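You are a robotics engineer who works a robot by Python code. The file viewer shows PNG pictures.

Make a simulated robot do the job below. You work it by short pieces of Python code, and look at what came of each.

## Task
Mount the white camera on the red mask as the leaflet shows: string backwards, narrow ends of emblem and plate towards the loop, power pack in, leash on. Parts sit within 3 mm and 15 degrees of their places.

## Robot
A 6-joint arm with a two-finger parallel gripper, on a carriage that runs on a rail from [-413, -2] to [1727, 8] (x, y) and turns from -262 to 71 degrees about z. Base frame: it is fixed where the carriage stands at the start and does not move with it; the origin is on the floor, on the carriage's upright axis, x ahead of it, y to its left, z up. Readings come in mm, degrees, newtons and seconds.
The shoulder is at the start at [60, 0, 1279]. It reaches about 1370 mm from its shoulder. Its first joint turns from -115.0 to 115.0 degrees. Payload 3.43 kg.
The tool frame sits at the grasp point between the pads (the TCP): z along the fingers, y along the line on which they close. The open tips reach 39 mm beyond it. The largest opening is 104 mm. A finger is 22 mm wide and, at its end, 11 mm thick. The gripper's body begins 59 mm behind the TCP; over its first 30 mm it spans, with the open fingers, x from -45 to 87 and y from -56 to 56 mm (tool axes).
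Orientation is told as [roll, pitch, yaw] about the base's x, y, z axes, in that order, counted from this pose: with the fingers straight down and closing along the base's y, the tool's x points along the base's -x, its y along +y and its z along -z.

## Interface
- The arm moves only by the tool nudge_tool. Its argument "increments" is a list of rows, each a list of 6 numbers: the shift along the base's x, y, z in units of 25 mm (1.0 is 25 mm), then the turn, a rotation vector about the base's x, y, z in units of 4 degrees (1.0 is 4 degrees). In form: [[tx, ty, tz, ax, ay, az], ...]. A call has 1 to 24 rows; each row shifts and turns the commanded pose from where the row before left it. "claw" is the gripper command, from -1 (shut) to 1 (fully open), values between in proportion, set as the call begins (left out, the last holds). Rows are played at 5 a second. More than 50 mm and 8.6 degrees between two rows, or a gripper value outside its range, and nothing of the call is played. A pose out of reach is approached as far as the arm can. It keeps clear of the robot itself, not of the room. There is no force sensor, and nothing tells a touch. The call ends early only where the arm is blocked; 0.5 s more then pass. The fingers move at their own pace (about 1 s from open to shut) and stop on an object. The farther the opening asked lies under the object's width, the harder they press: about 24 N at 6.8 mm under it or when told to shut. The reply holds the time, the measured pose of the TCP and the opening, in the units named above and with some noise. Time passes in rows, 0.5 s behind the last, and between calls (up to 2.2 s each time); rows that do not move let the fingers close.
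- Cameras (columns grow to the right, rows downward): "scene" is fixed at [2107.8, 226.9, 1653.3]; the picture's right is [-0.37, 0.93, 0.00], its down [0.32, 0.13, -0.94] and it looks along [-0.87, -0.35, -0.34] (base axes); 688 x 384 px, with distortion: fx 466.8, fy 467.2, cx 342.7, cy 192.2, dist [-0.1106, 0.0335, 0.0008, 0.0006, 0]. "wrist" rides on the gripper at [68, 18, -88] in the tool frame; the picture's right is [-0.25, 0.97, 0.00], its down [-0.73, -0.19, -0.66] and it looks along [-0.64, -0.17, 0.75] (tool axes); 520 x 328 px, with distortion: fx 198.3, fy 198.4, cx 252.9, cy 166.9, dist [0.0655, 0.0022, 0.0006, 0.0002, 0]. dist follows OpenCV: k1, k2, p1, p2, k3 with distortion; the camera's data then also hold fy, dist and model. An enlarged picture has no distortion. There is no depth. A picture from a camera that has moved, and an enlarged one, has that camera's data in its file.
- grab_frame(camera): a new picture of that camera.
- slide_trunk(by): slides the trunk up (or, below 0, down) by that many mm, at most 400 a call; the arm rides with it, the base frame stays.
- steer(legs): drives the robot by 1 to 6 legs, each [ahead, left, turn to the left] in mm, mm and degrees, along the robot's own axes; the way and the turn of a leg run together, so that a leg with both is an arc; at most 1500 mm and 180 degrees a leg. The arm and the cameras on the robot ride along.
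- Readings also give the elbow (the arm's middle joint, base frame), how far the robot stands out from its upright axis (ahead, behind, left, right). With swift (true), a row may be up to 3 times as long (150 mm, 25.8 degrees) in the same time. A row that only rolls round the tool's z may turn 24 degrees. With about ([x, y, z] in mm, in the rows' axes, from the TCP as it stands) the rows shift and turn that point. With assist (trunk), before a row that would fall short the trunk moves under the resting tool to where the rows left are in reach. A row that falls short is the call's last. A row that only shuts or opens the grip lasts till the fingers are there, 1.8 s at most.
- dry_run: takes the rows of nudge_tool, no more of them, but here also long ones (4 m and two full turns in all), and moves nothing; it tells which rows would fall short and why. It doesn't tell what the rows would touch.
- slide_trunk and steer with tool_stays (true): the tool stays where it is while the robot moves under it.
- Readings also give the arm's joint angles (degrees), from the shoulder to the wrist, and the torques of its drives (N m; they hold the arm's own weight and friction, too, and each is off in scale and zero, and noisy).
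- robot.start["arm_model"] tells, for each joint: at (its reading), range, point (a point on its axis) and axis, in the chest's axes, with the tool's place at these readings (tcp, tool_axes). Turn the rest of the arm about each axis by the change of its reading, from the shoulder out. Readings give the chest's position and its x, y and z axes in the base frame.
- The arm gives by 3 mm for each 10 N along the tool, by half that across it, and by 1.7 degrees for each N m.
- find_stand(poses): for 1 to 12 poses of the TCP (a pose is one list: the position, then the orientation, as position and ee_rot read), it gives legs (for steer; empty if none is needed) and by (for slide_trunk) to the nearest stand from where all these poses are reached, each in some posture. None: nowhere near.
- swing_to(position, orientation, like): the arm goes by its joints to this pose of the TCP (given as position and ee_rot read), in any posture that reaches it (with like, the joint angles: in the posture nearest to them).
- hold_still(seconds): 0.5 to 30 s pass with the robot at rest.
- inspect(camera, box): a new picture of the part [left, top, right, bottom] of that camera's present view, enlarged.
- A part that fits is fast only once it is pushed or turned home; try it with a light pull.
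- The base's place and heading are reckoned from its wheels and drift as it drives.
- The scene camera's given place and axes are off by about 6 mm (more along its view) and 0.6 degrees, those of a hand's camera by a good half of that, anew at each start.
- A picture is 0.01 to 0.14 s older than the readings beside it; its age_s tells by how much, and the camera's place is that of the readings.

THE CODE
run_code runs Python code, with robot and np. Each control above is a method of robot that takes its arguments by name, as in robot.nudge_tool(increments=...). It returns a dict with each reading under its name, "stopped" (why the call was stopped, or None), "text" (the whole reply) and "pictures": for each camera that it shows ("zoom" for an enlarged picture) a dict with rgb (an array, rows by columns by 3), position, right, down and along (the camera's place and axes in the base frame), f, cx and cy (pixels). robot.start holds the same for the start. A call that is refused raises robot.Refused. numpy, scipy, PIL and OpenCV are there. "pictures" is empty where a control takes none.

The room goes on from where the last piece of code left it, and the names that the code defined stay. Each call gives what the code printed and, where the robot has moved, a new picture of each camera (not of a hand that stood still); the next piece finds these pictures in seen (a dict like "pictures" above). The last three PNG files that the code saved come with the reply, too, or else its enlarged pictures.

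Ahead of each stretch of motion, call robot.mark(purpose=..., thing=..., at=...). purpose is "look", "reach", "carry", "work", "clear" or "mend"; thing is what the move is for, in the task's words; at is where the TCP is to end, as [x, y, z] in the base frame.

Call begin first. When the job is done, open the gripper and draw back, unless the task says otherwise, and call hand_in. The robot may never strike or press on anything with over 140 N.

Request:
begin()

```text
The code runs in /workdir/runs/start0.
clock: 0.0
position: [395.3, -18.9, 1397.2]
ee_rot: [0.0, 0.0, -3.6]
gripper_width: 104.1
joint angles: [3.4, -0.3, 0.0, 146.7, 0.0, 33.6, 0.1]
joint torques: [0.69, -9.61, 0.08, -7.08, 0.01, 0.14, -0.03]
elbow: [102.9, -2.0, 1969.2]
trunk travel left (down, up): [-894.0, 96.0]
robot x, y, heading: [-1.3, -0.1, -0.1]
stands out: [1957.0, 644.0, 400.0, 247.0]
chest position: [0.4, -0.6, 1278.6]
chest axes: [[1.0, 0.0, 0.0], [0.0, 1.0, 0.0], [0.0, 0.0, 1.0]]
at 0 s; pictures: scene, wrist
```

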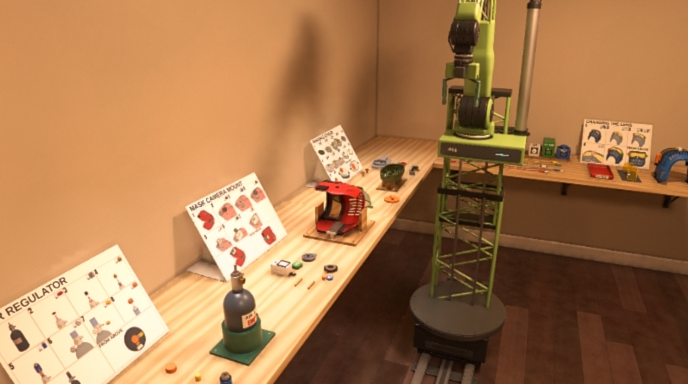

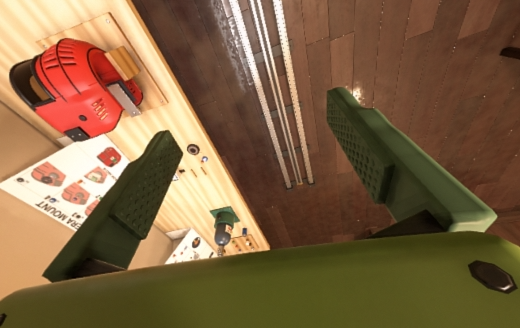

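```python
import json
print({k:v for k,v in robot.start.items() if k not in ('pictures',)})
for c,p in robot.start['pictures'].items():
    print(c,{k:(v if k!='rgb' else v.shape) for k,v in p.items()})
a=robot.inspect(camera='scene',box=[180,165,295,285])
b=robot.inspect(camera='scene',box=[255,240,355,300])
c=robot.inspect(camera='scene',box=[290,170,390,255])
print({k:(v if k!='rgb' else v.shape) for k,v in a['pictures']['zoom'].items()})
```

```text
{'stopped': None, 'text': 'clock: 0.0\nposition: [395.3, -18.9, 1397.2]\nee_rot: [0.0, 0.0, -3.6]\ngripper_width: 104.1\njoint angles: [3.4, -0.3, 0.0, 146.7, 0.0, 33.6, 0.1]\njoint torques: [0.69, -9.61, 0.08, -7.08, 0.01, 0.14, -0.03]\nelbow: [102.9, -2.0, 1969.2]\ntrunk travel left (down, up): [-894.0, 96.0]\nrobot x, y, heading: [-1.3, -0.1, -0.1]\nstands out: [1957.0, 644.0, 400.0, 247.0]\nchest position: [0.4, -0.6, 1278.6]\nchest axes: [[1.0, 0.0, 0.0], [0.0, 1.0, 0.0], [0.0, 0.0, 1.0]]', 'clock': 0.0, 'position': [395.3, -18.9, 1397.2], 'ee_rot': [0.0, 0.0, -3.6], 'gripper_width': 104.1, 'joint angles': [3.4, -0.3, 0.0, 146.7, 0.0, 33.6, 0.1], 'joint torques': [0.69, -9.61, 0.08, -7.08, 0.01, 0.14, -0.03], 'elbow': [102.9, -2.0, 1969.2], 'trunk travel left (down, up)': [-894.0, 96.0], 'robot x, y, heading': [-1.3, -0.1, -0.1], 'stands out': [1957.0, 644.0, 400.0, 247.0], 'chest position': [0.4, -0.6, 1278.6], 'chest axes': [[1.0, 0.0, 0.0], [0.0, 1.0, 0.0], [0.0, 0.0, 1.0]], 'arm_model': {'at': [3.43, -0.27, 0.0, 146.68, 0.02, 33.64, 0.12], 'range': [[-112.0, 112.0], [-18.0, 155.0], [0.0, 0.0], [2.0, 147.0], [-164.0, 164.0], [-115.0, 115.0], [-172.0, 172.0]], 'point': [[60.0, 0.0, -100.0], [60.0, 0.0, 0.0], [59.0, 0.1, 207.0], [103.1, -2.6, 690.2], [222.9, -9.8, 593.3], [395.7, -20.1, 332.7], [395.7, -20.1, 262.7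]], 'axis': [[0.0, 0.0, -1.0], [0.0598, 0.9982, 0.0], [0.0, 0.0, 0.0], [0.0598, 0.9982, 0.0], [0.5523, -0.0331, -0.833], [0.06, 0.9982, 0.0002], [-0.0007, 0.0002, -1.0]], 'slides': [False, False, False, False, False, False, False], 'tcp': [395.5, -20.1, 118.2], 'tool_axes': [[-0.9981, 0.0621, 0.0008], [0.0621, 0.9981, 0.0002], [-0.0007, 0.0002, -1.0]]}}
scene {'position': array([2107.8,  226.9, 1653.3]), 'right': array([-0.3738,  0.9275,  0.    ]), 'down': array([ 0.3171,  0.1278, -0.9397]), 'along': array([-0.8716, -0.3513, -0.3419]), 'f': 466.8, 'cx': 342.7, 'cy': 192.2, 'fy': 467.2, 'dist': array([-0.1106,  0.0335,  0.0008,  0.0006,  0.    ]), 'model': 'radial', 'age_s': 0.039, 'rgb': (384, 688, 3)}
wrist {'position': array([ 328.3,    2.3, 1483.8]), 'right': array([3.123e-01, 9.500e-01, 8.000e-04]), 'down': array([ 0.7158, -0.2358,  0.6572]), 'along': array([ 0.6246, -0.2047, -0.7537]), 'f': 198.3, 'cx': 252.9, 'cy': 166.9, 'fy': 198.4, 'dist': array([0.0655, 0.0022, 0.0006, 0.0002, 0.    ]), 'model': 'radial', 'age_s': 0.031, 'rgb': (328, 520, 3)}
{'position': array([2107.8,  226.9, 1653.3]), 'right': array([-0.3738,  0.9275,  0.    ]), 'down': array([ 0.3171,  0.1278, -0.9397]), 'along': array([-0.8716, -0.3513, -0.3419]), 'f': 1463.1, 'cx': 678.3, 'cy': 86.5, 'age_s': 0.039, 'rgb': (382, 688, 3)}
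at 0 s; pictures: 002_zoom.png, 003_zoom.png, 004_zoom.png
```

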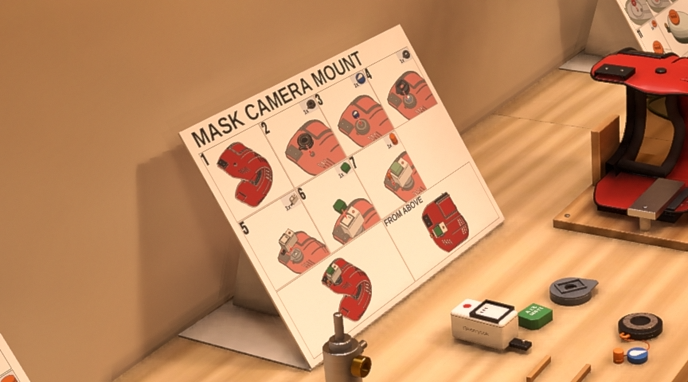

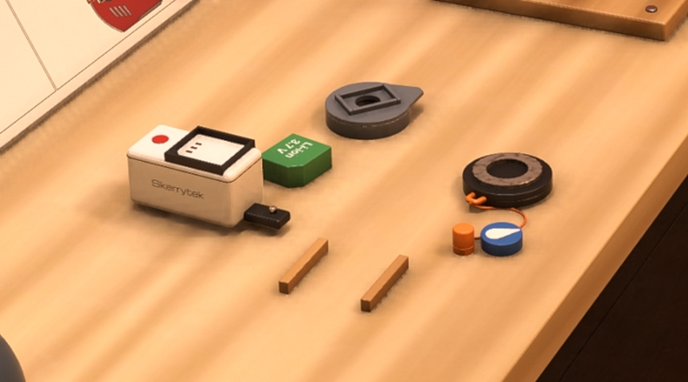

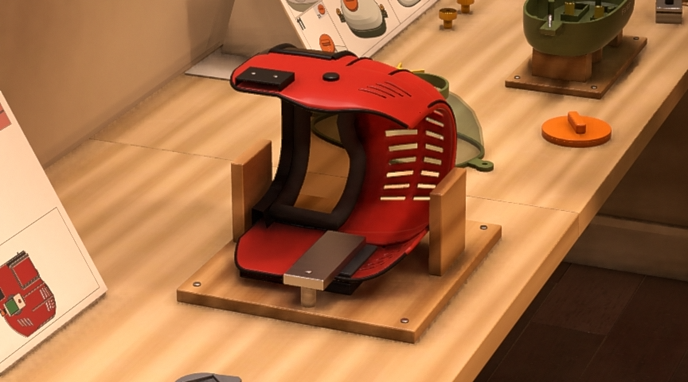

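```python
import cv2
from PIL import Image
def save(n,im):
    Image.fromarray(np.asarray(im).astype(np.uint8)).save(n)
def zoom(cam,box):
    r=robot.inspect(camera=cam,box=box)
    return r['pictures']['zoom']
z=zoom('scene',[180,170,295,280])
z1=zoom('scene',[185,175,265,220])
z2=zoom('scene',[195,205,275,250])
z3=zoom('scene',[210,230,290,280])
for i,zz in enumerate([z1,z2,z3]):
    print(zz['f'],zz['rgb'].shape)
    save(f'l{i}.png',cv2.resize(zz['rgb'],None,fx=2,fy=2,interpolation=cv2.INTER_CUBIC))
```

```text
3920.0 (382, 688, 3)
3905.2 (382, 688, 3)
3501.5 (382, 688, 3)
at 0 s; pictures: l0.png, l1.png, l2.png
```

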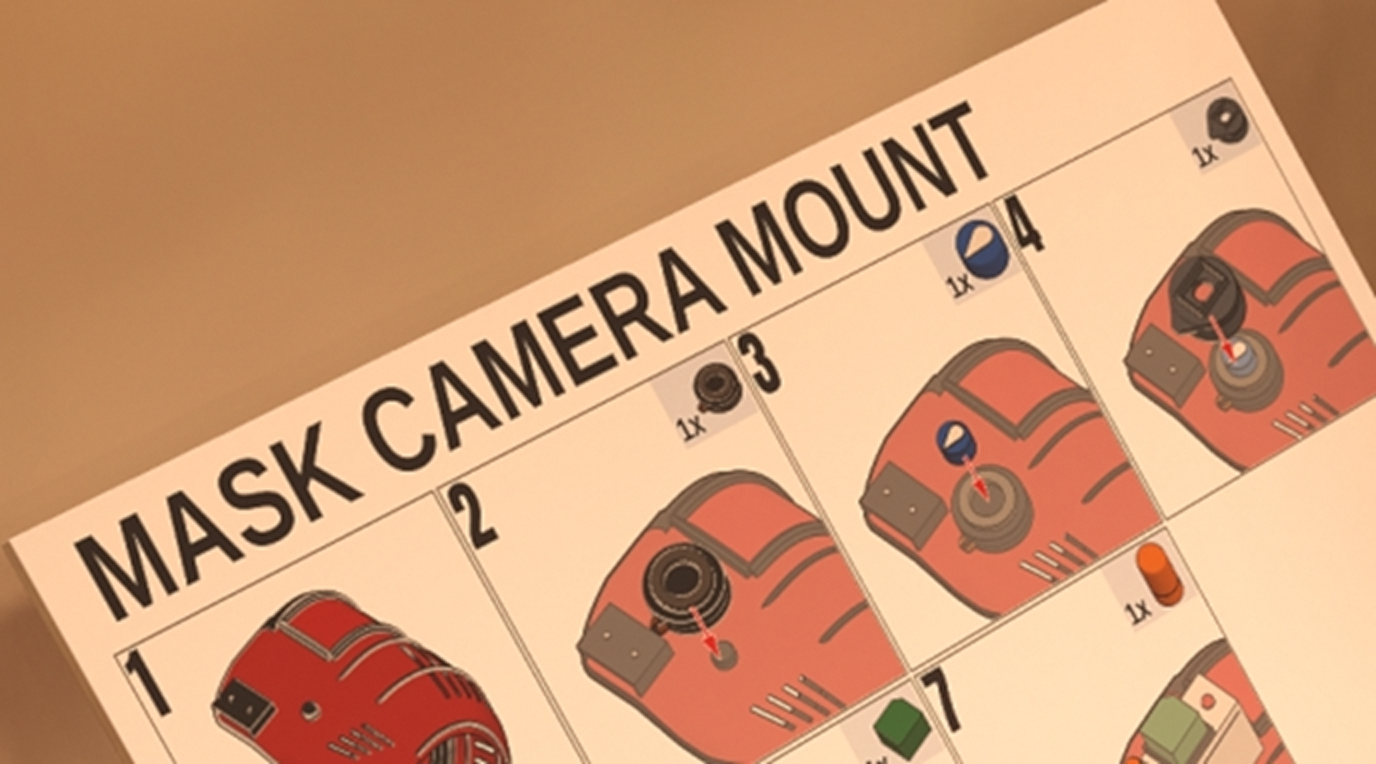

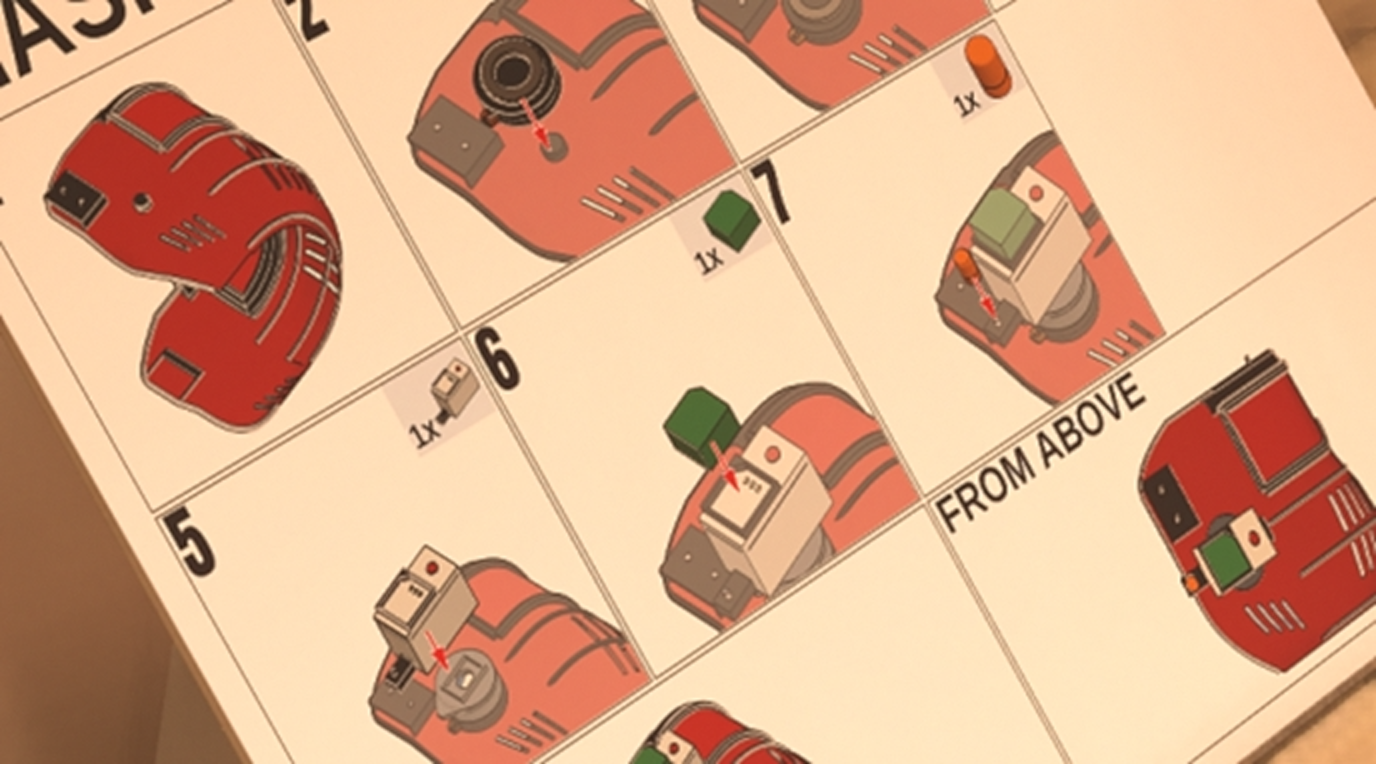

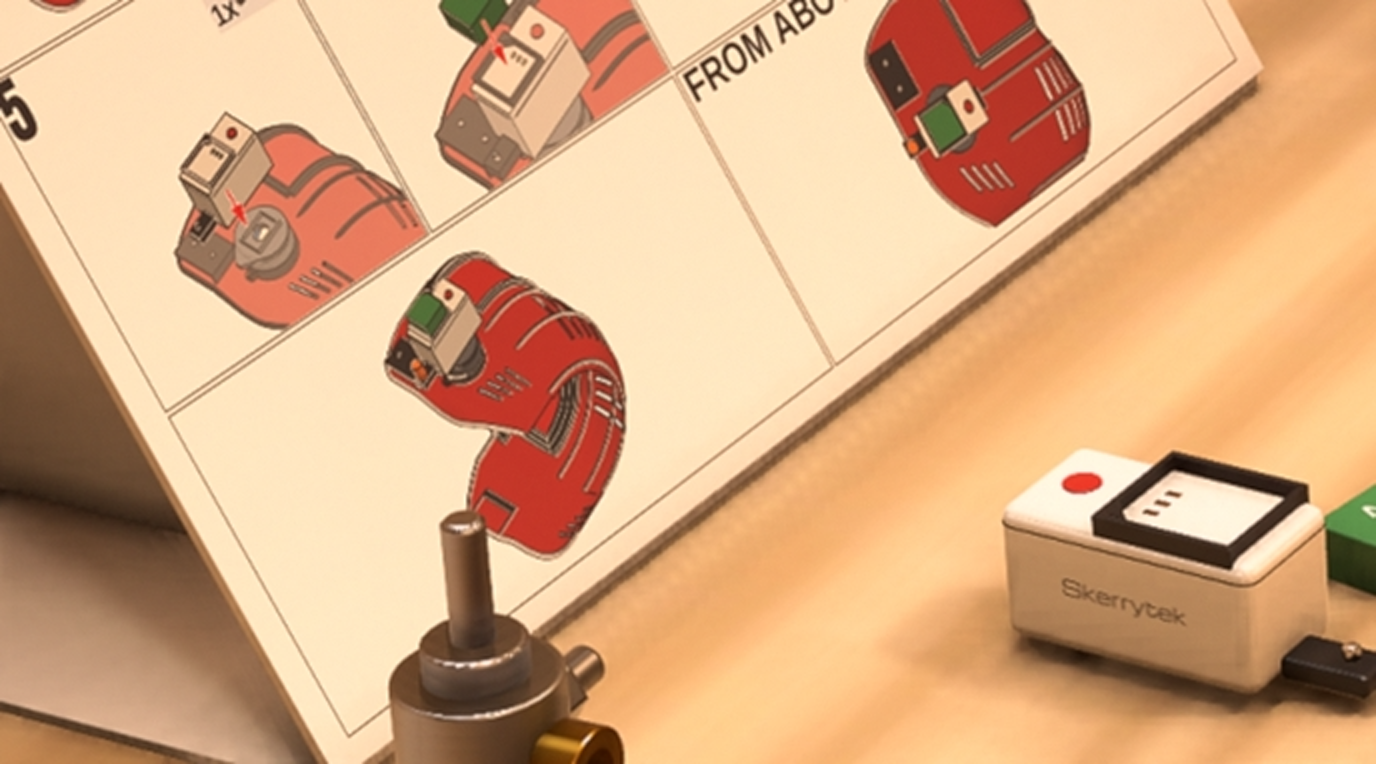

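```python
def zs(cam,box,name,s=2):
    zz=zoom(cam,box)
    save(name,cv2.resize(zz['rgb'],None,fx=s,fy=s,interpolation=cv2.INTER_CUBIC))
    return zz
sA=zs('scene',[312,258,346,284],'a.png')
sB=zs('scene',[268,248,322,282],'b.png')
sC=zs('scene',[310,175,370,210],'c.png')
for q in (sA,sB,sC): print(q['f'],q['cx'],q['cy'])
```

```text
6795.6 544.4 -959.4
5177.6 876.1 -619.9
5100.9 373.6 187.7
at 0 s; pictures: a.png, b.png, c.png
```

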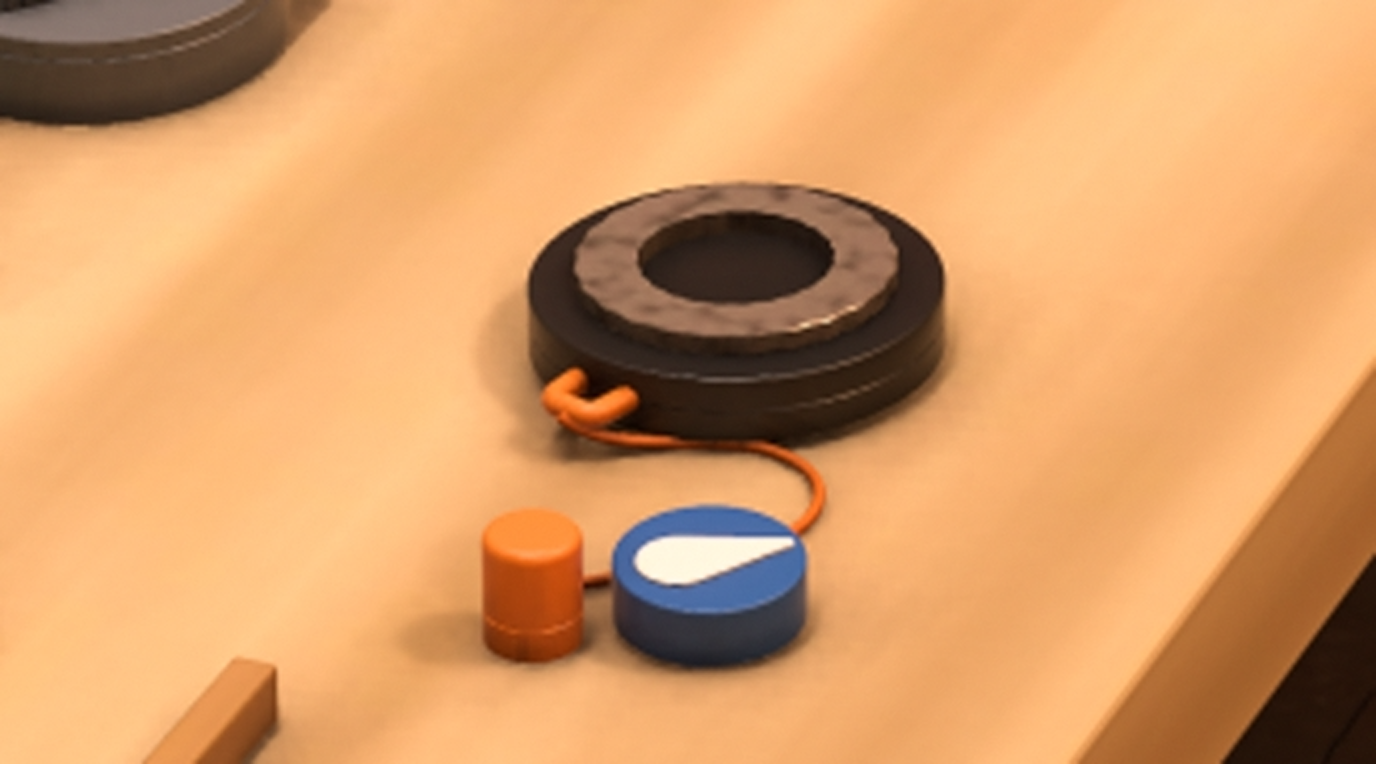

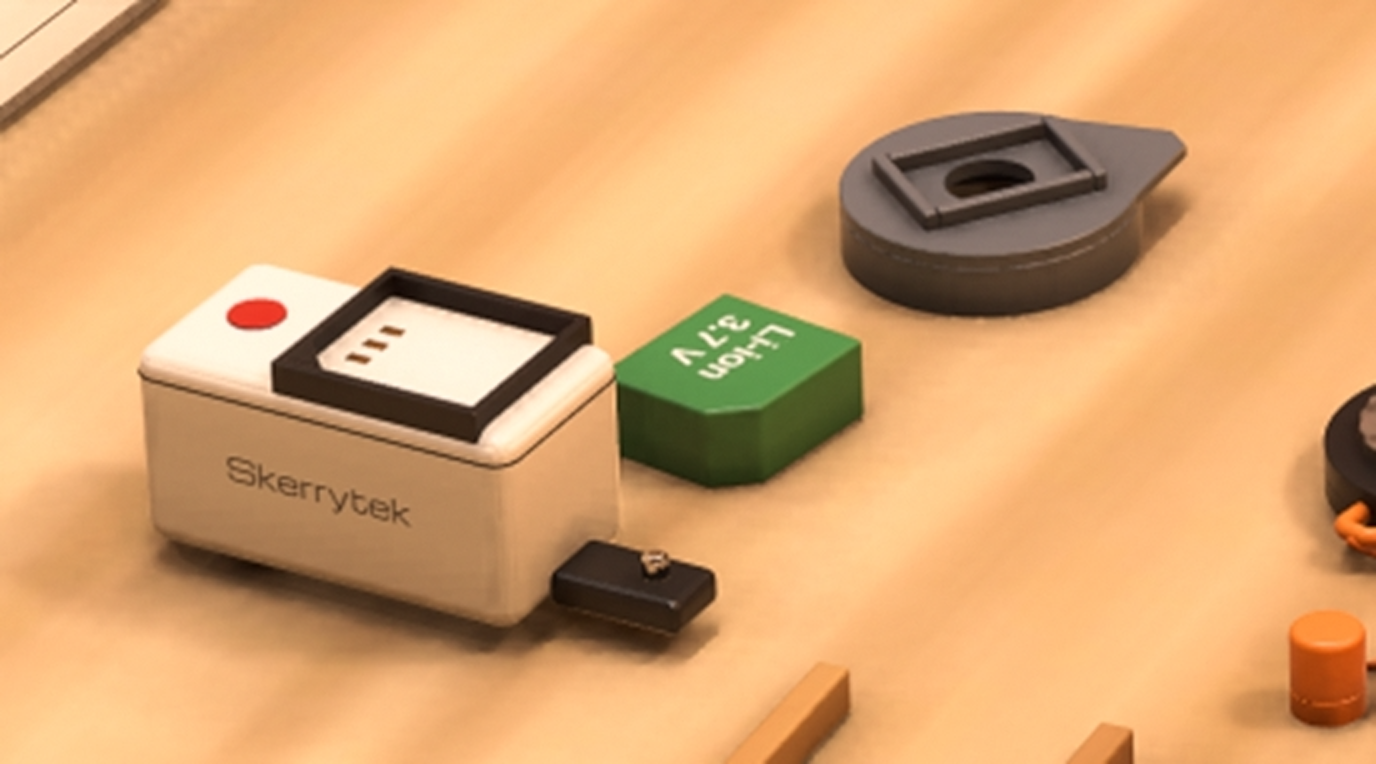

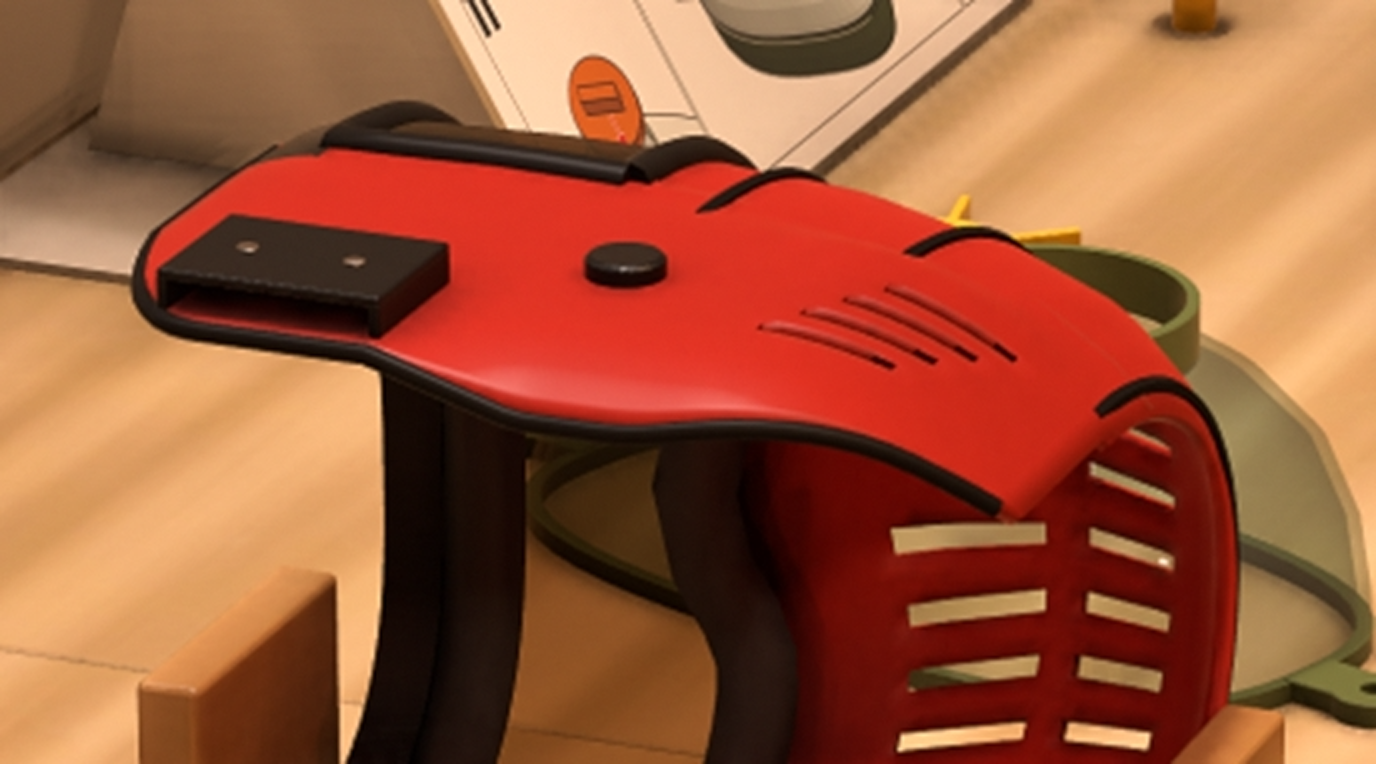

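```python
wA=zs('wrist',[0,20,170,150],'a.png')
wB=zs('wrist',[165,130,225,190],'b.png')
wC=zs('wrist',[0,130,140,240],'c.png')
for q in (wA,wB,wC): print(q['f'],q['cx'],q['cy'],q['position'],q['along'])
```

```text
518.6 666.4 368.1 [ 328.3    2.3 1483.8] [ 0.6246 -0.2047 -0.7537]
1085.7 573.7 201.3 [ 328.3    2.3 1483.8] [ 0.6246 -0.2047 -0.7537]
606.4 780.5 110.2 [ 328.3    2.3 1483.8] [ 0.6246 -0.2047 -0.7537]
at 0 s; pictures: a.png, b.png, c.png
```

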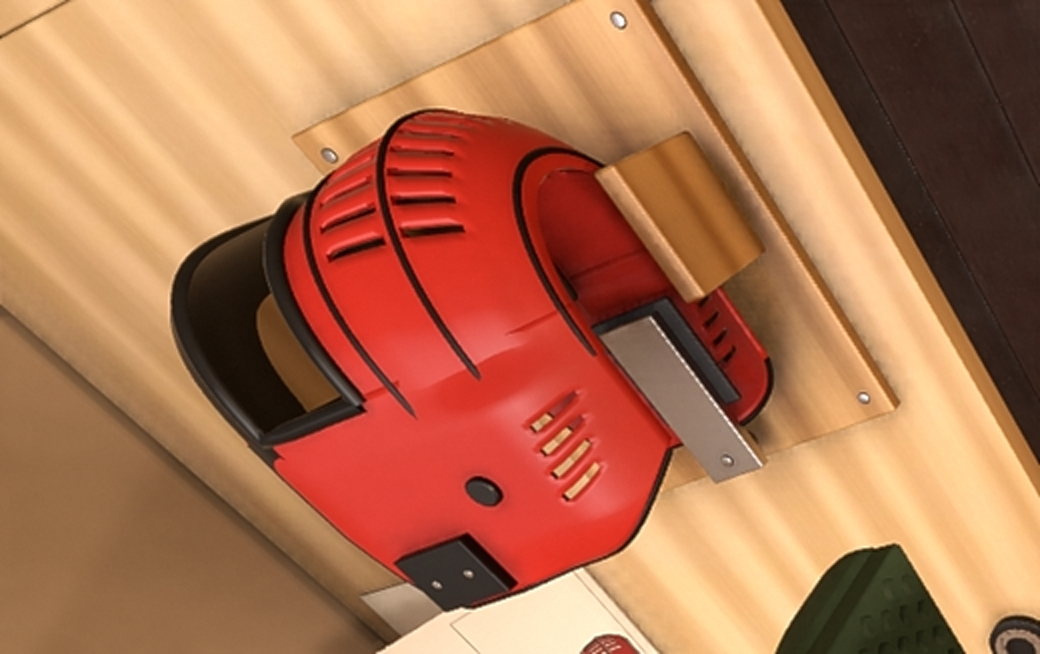

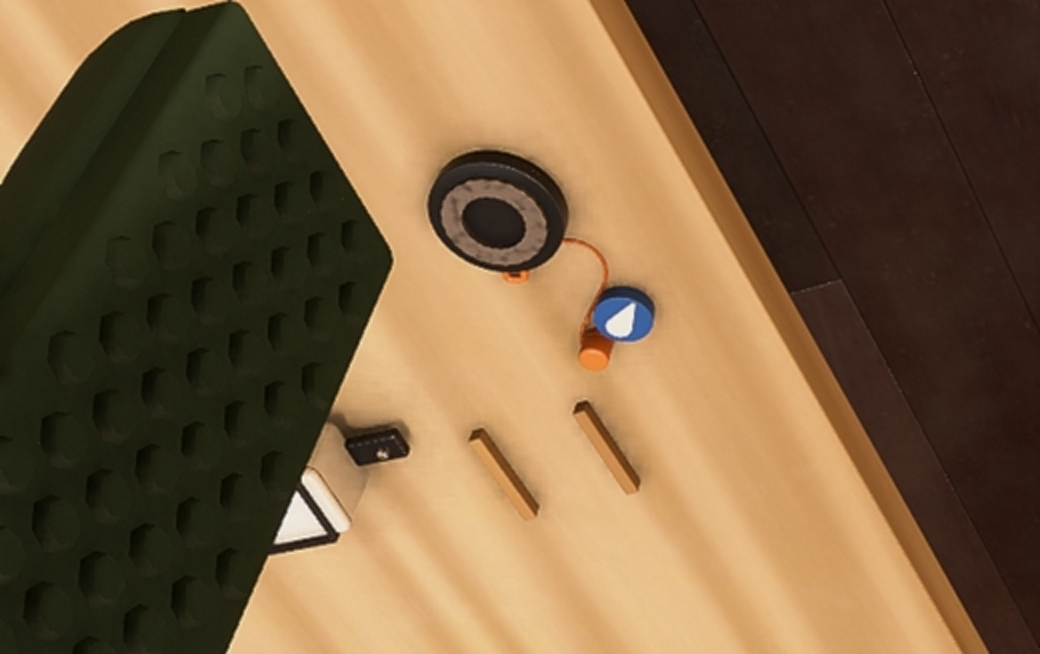

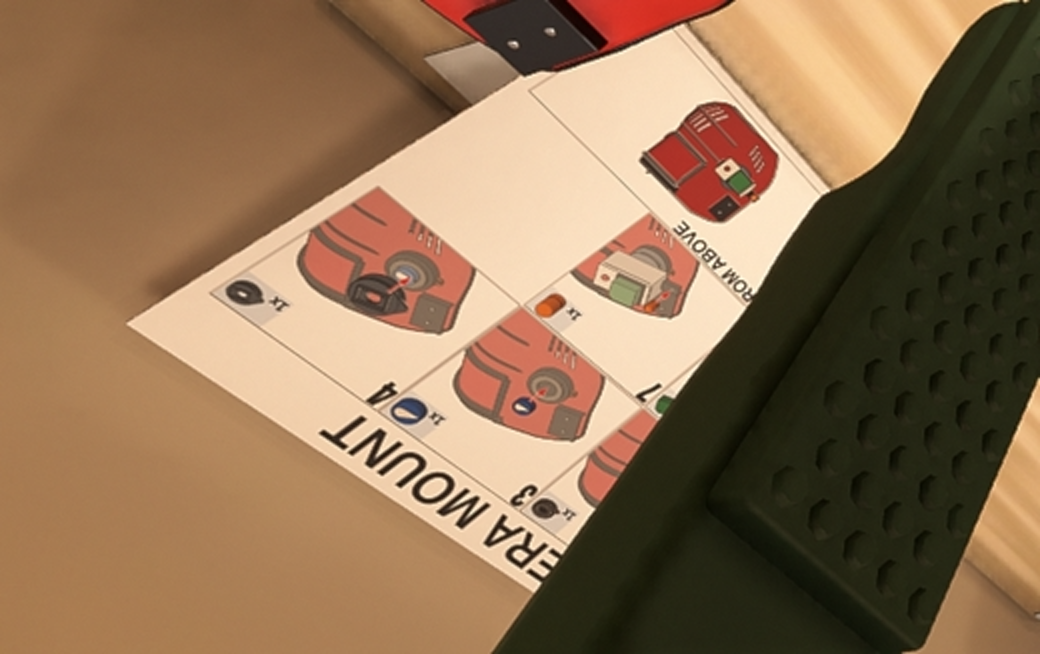

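```python
def ray(p,u,v,s=1):
    u=(u+0.5)/s-0.5; v=(v+0.5)/s-0.5
    if 'dist' in p:
        K=np.array([[p['f'],0,p['cx']],[0,p.get('fy',p['f']),p['cy']],[0,0,1]])
        x,y=cv2.undistortPoints(np.array([[[u,v]]],float),K,np.array(p['dist']))[0,0]
    else:
        x=(u-p['cx'])/p['f']; y=(v-p['cy'])/p['f']
    d=p['along']+x*p['right']+y*p['down']
    return np.array(p['position'],float),d/np.linalg.norm(d)
def tri(*rays):
    A=np.zeros((3,3));b=np.zeros(3)
    for o,d in rays:
        M=np.eye(3)-np.outer(d,d);A+=M;b+=M@o
    X=np.linalg.solve(A,b)
    return X,[round(float(np.linalg.norm(np.cross(X-o,d))),2) for o,d in rays]
def onz(r,z):
    o,d=r;return o+d*(z-o[2])/d[2]
def proj(p,X,s=1):
    X=np.atleast_2d(X)-p['position']
    c=np.stack([X@p['right'],X@p['down'],X@p['along']],1)
    if 'dist' in p:
        K=np.array([[p['f'],0,p['cx']],[0,p.get('fy',p['f']),p['cy']],[0,0,1]])
        uv=cv2.projectPoints(c,np.zeros(3),np.zeros(3),K,np.array(p['dist']))[0][:,0]
    else:
        uv=np.stack([c[:,0]/c[:,2]*p['f']+p['cx'],c[:,1]/c[:,2]*p['f']+p['cy']],1)
    return (uv+0.5)*s-0.5
np.set_printoptions(precision=1,suppress=True)
print('ring',tri(ray(sA,736,257,2),ray(wB,493,222,2)))
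print('emblem',tri(ray(sA,709,558,2),ray(wB,622,318,2)))
print('cap',tri(ray(sA,533,533,2),ray(wB,594,356,2)))
print('peg',tri(ray(sB,655,560,2),ray(wB,383,455,2)))
print('stud',tri(ray(sC,626,257,2),ray(wA,482,492,2)))
print('riv1',tri(ray(sC,247,246,2),ray(wA,436,585,2)))
print('riv2',tri(ray(sC,353,261,2),ray(wA,468,574,2)))
# leaflet rectification
def mosaic(corners_uv, p0, W,H, boxes):
    pass
big=zoom('scene',[180,170,295,280])
print(big['f'],big['cx'],big['cy'])
save('a.png',cv2.resize(big['rgb'],None,fx=2,fy=2,interpolation=cv2.INTER_CUBIC))
```

```text
ring (array([ 718. , -384.8,  811.8]), [4.06, 4.06])
emblem (array([ 779. , -362.4,  806.6]), [4.32, 4.32])
cap (array([ 790. , -380.2,  811.7]), [3.61, 3.61])
peg (array([ 810.6, -489.5,  811.8]), [3.41, 3.41])
stud (array([ 430.7, -474.3, 1016.4]), [0.6, 0.6])
riv1 (array([ 464.1, -537.2, 1020.9]), [0.27, 0.27])
riv2 (array([ 464.1, -515.5, 1020.9]), [0.4, 0.4])
1596.5 708.7 77.0
at 0 s; pictures: a.png
```

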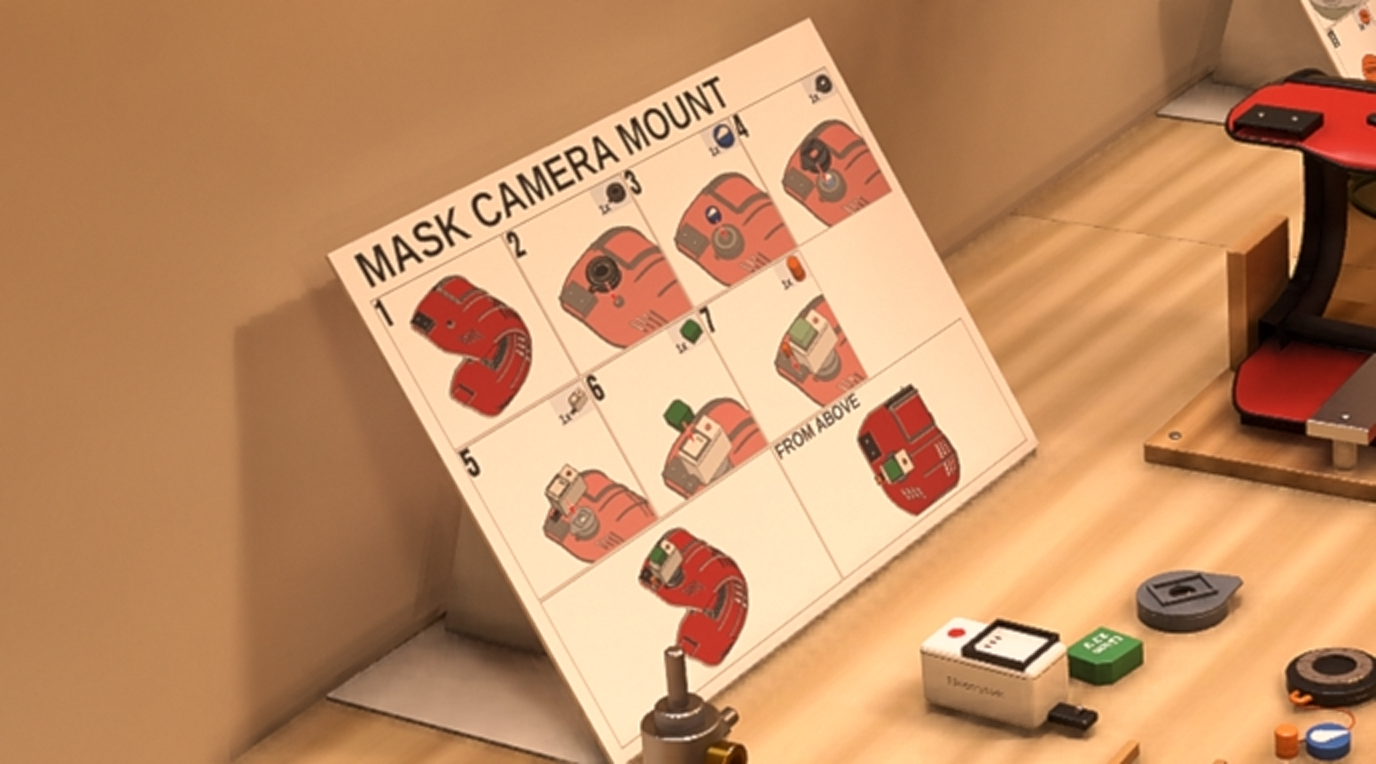

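```python
cor=[(372,300),(824,68),(1026,439),(622,748)]
rs=[ray(big,u,v,2) for u,v in cor]
# parallelogram depth
d=np.array([r[1] for r in rs]); 
A=np.stack([d[0],-d[1],d[2],-d[3]],1)
t=np.linalg.svd(A)[2][-1]; t=t/t[3]
P=d*t[:,None]
# scale so that bottom is z~812
sc=(812-1653.3)/P[3,2]; P=P*sc+rs[0][0]
print(P, np.linalg.norm(P[1]-P[0]),np.linalg.norm(P[3]-P[0]))
LP=P
def leaf(u0,u1,v0,v1,W=1300):
    ex=LP[1]-LP[0]; ey=LP[3]-LP[0]
    H=int(W*(v1-v0)*np.linalg.norm(ey)/((u1-u0)*np.linalg.norm(ex)))
    uu,vv=np.meshgrid(np.linspace(u0,u1,W),np.linspace(v0,v1,H))
    X=LP[0]+uu.reshape(-1,1)*ex+vv.reshape(-1,1)*ey
    c=proj(robot.start['pictures']['scene'],X[::997])
    box=[int(c[:,0].min()-2),int(c[:,1].min()-2),int(c[:,0].max()+3),int(c[:,1].max()+3)]
    ims=[]
    for k in range(4):
        zz=zoom('scene',box); ims.append(zz['rgb'].astype(np.float32))
    im=np.mean(ims,0)
    uv=proj(zz,X).astype(np.float32).reshape(H,W,2)
    return np.clip(cv2.remap(im,uv[...,0],uv[...,1],cv2.INTER_CUBIC),0,255)
save('a.png',leaf(0.25,0.75,0,1/3))
save('b.png',np.hstack([leaf(0.75,1,0,1/3,650),leaf(0,0.25,1/3,2/3,650)]))
save('c.png',leaf(0.25,0.75,1/3,2/3))
```

```text
[[ 923.8 -819.4 1033.3]
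 [ 518.7 -806.7 1033. ]
 [ 530.9 -670.3  811.7]
 [ 936.  -683.1  812. ]] 405.2975717354848 260.238642480163
at 0 s; pictures: a.png, b.png, c.png
```

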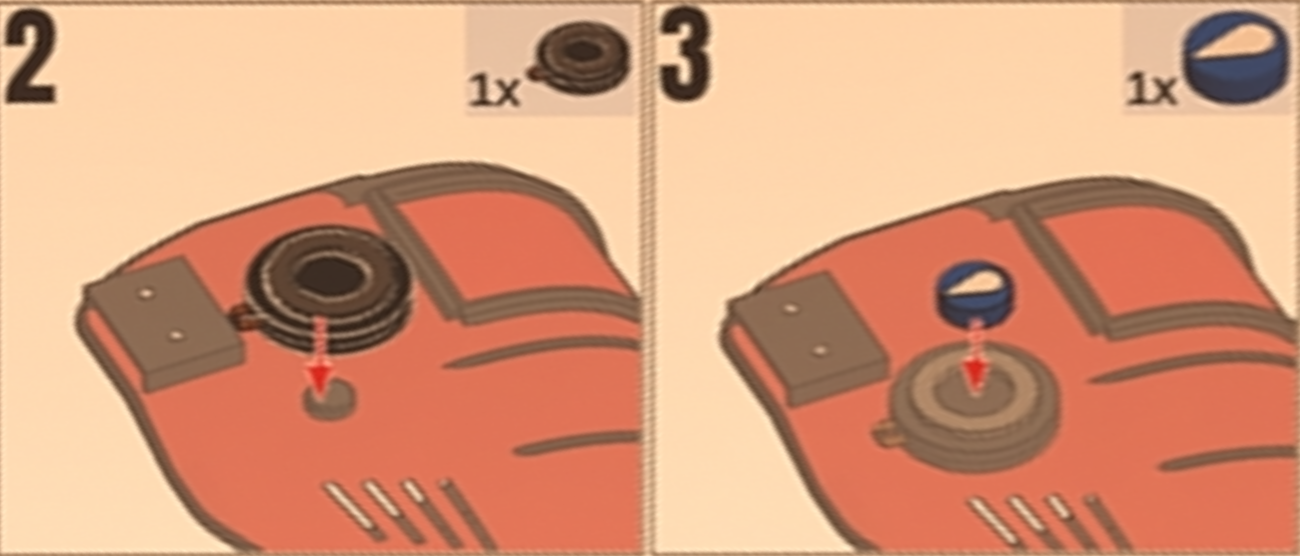

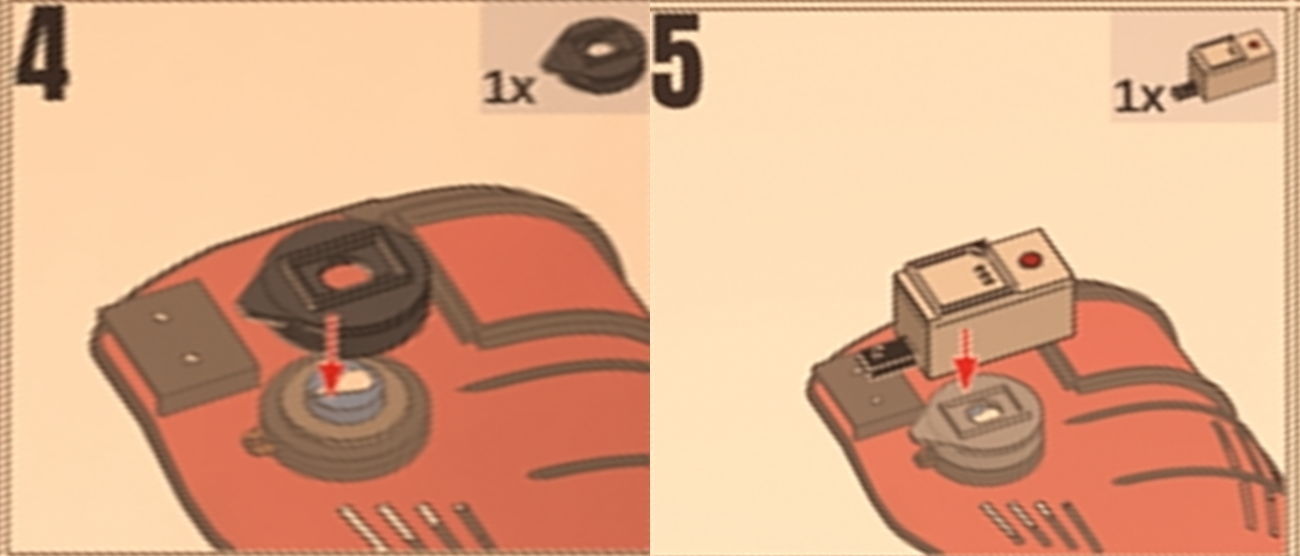

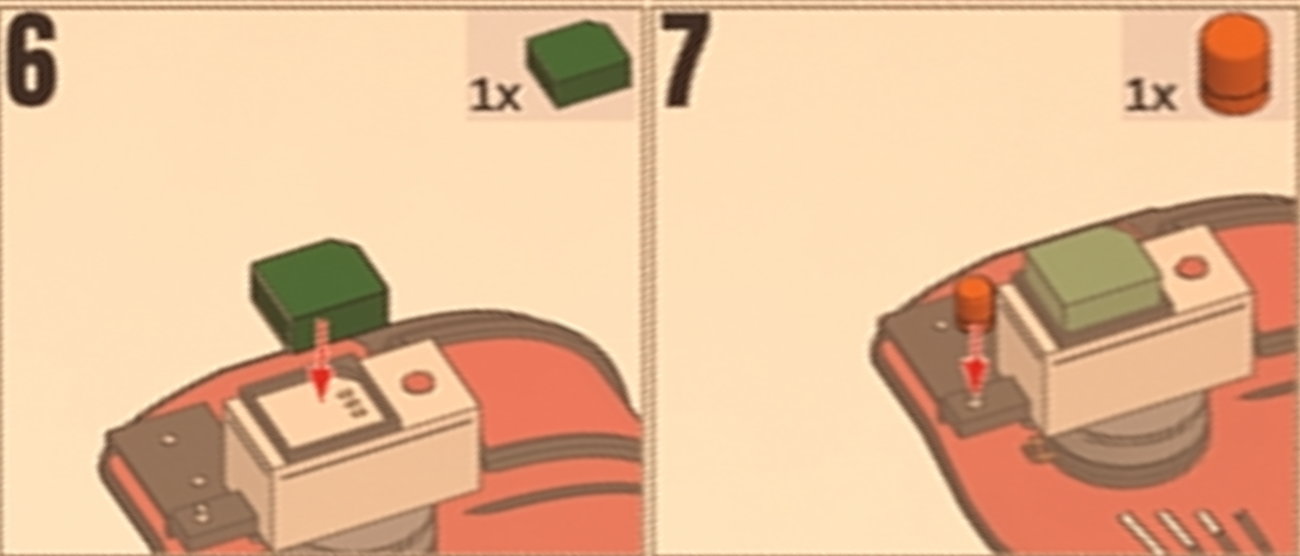

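```python
save('a.png',leaf(0.6,0.9,2/3,1,1000))
save('b.png',leaf(0.1,0.4,2/3,1,1000))
```

```text
at 0 s; pictures: a.png, b.png
```

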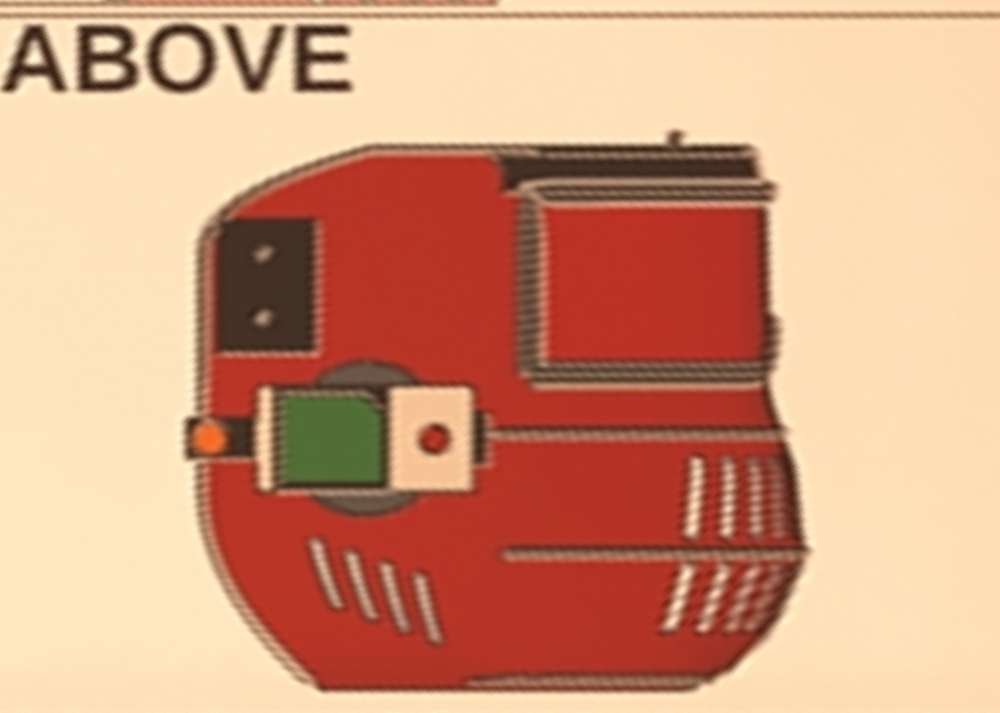

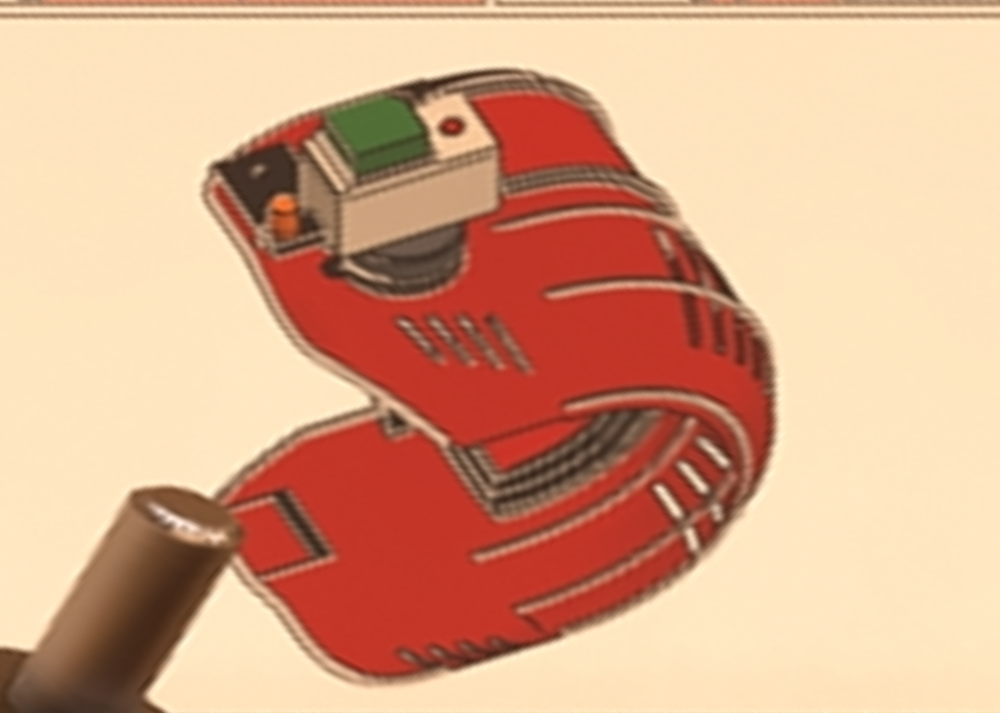

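```python
S0=robot.start['pictures']['scene']; W0=robot.start['pictures']['wrist']
print(proj(S0,[[395,-19,1397],[395,-19,1358]]))
g0=zs('scene',[430,50,500,105],'a.png')
w0s=zs('wrist',[185,140,215,172],'b.png')
r=robot.grab_frame(camera='wrist'); print(r['text']); print(r.keys())
W0b=r['pictures']['wrist']
save('c.png',cv2.resize(W0b['rgb'],None,fx=2.5,fy=2.5,interpolation=cv2.INTER_CUBIC))
```

```text
[[456.9  99.7]
 [456.1 110.4]]
taken
dict_keys(['stopped', 'text', 'taken', 'pictures'])
at 0 s; pictures: a.png, b.png, c.png
```

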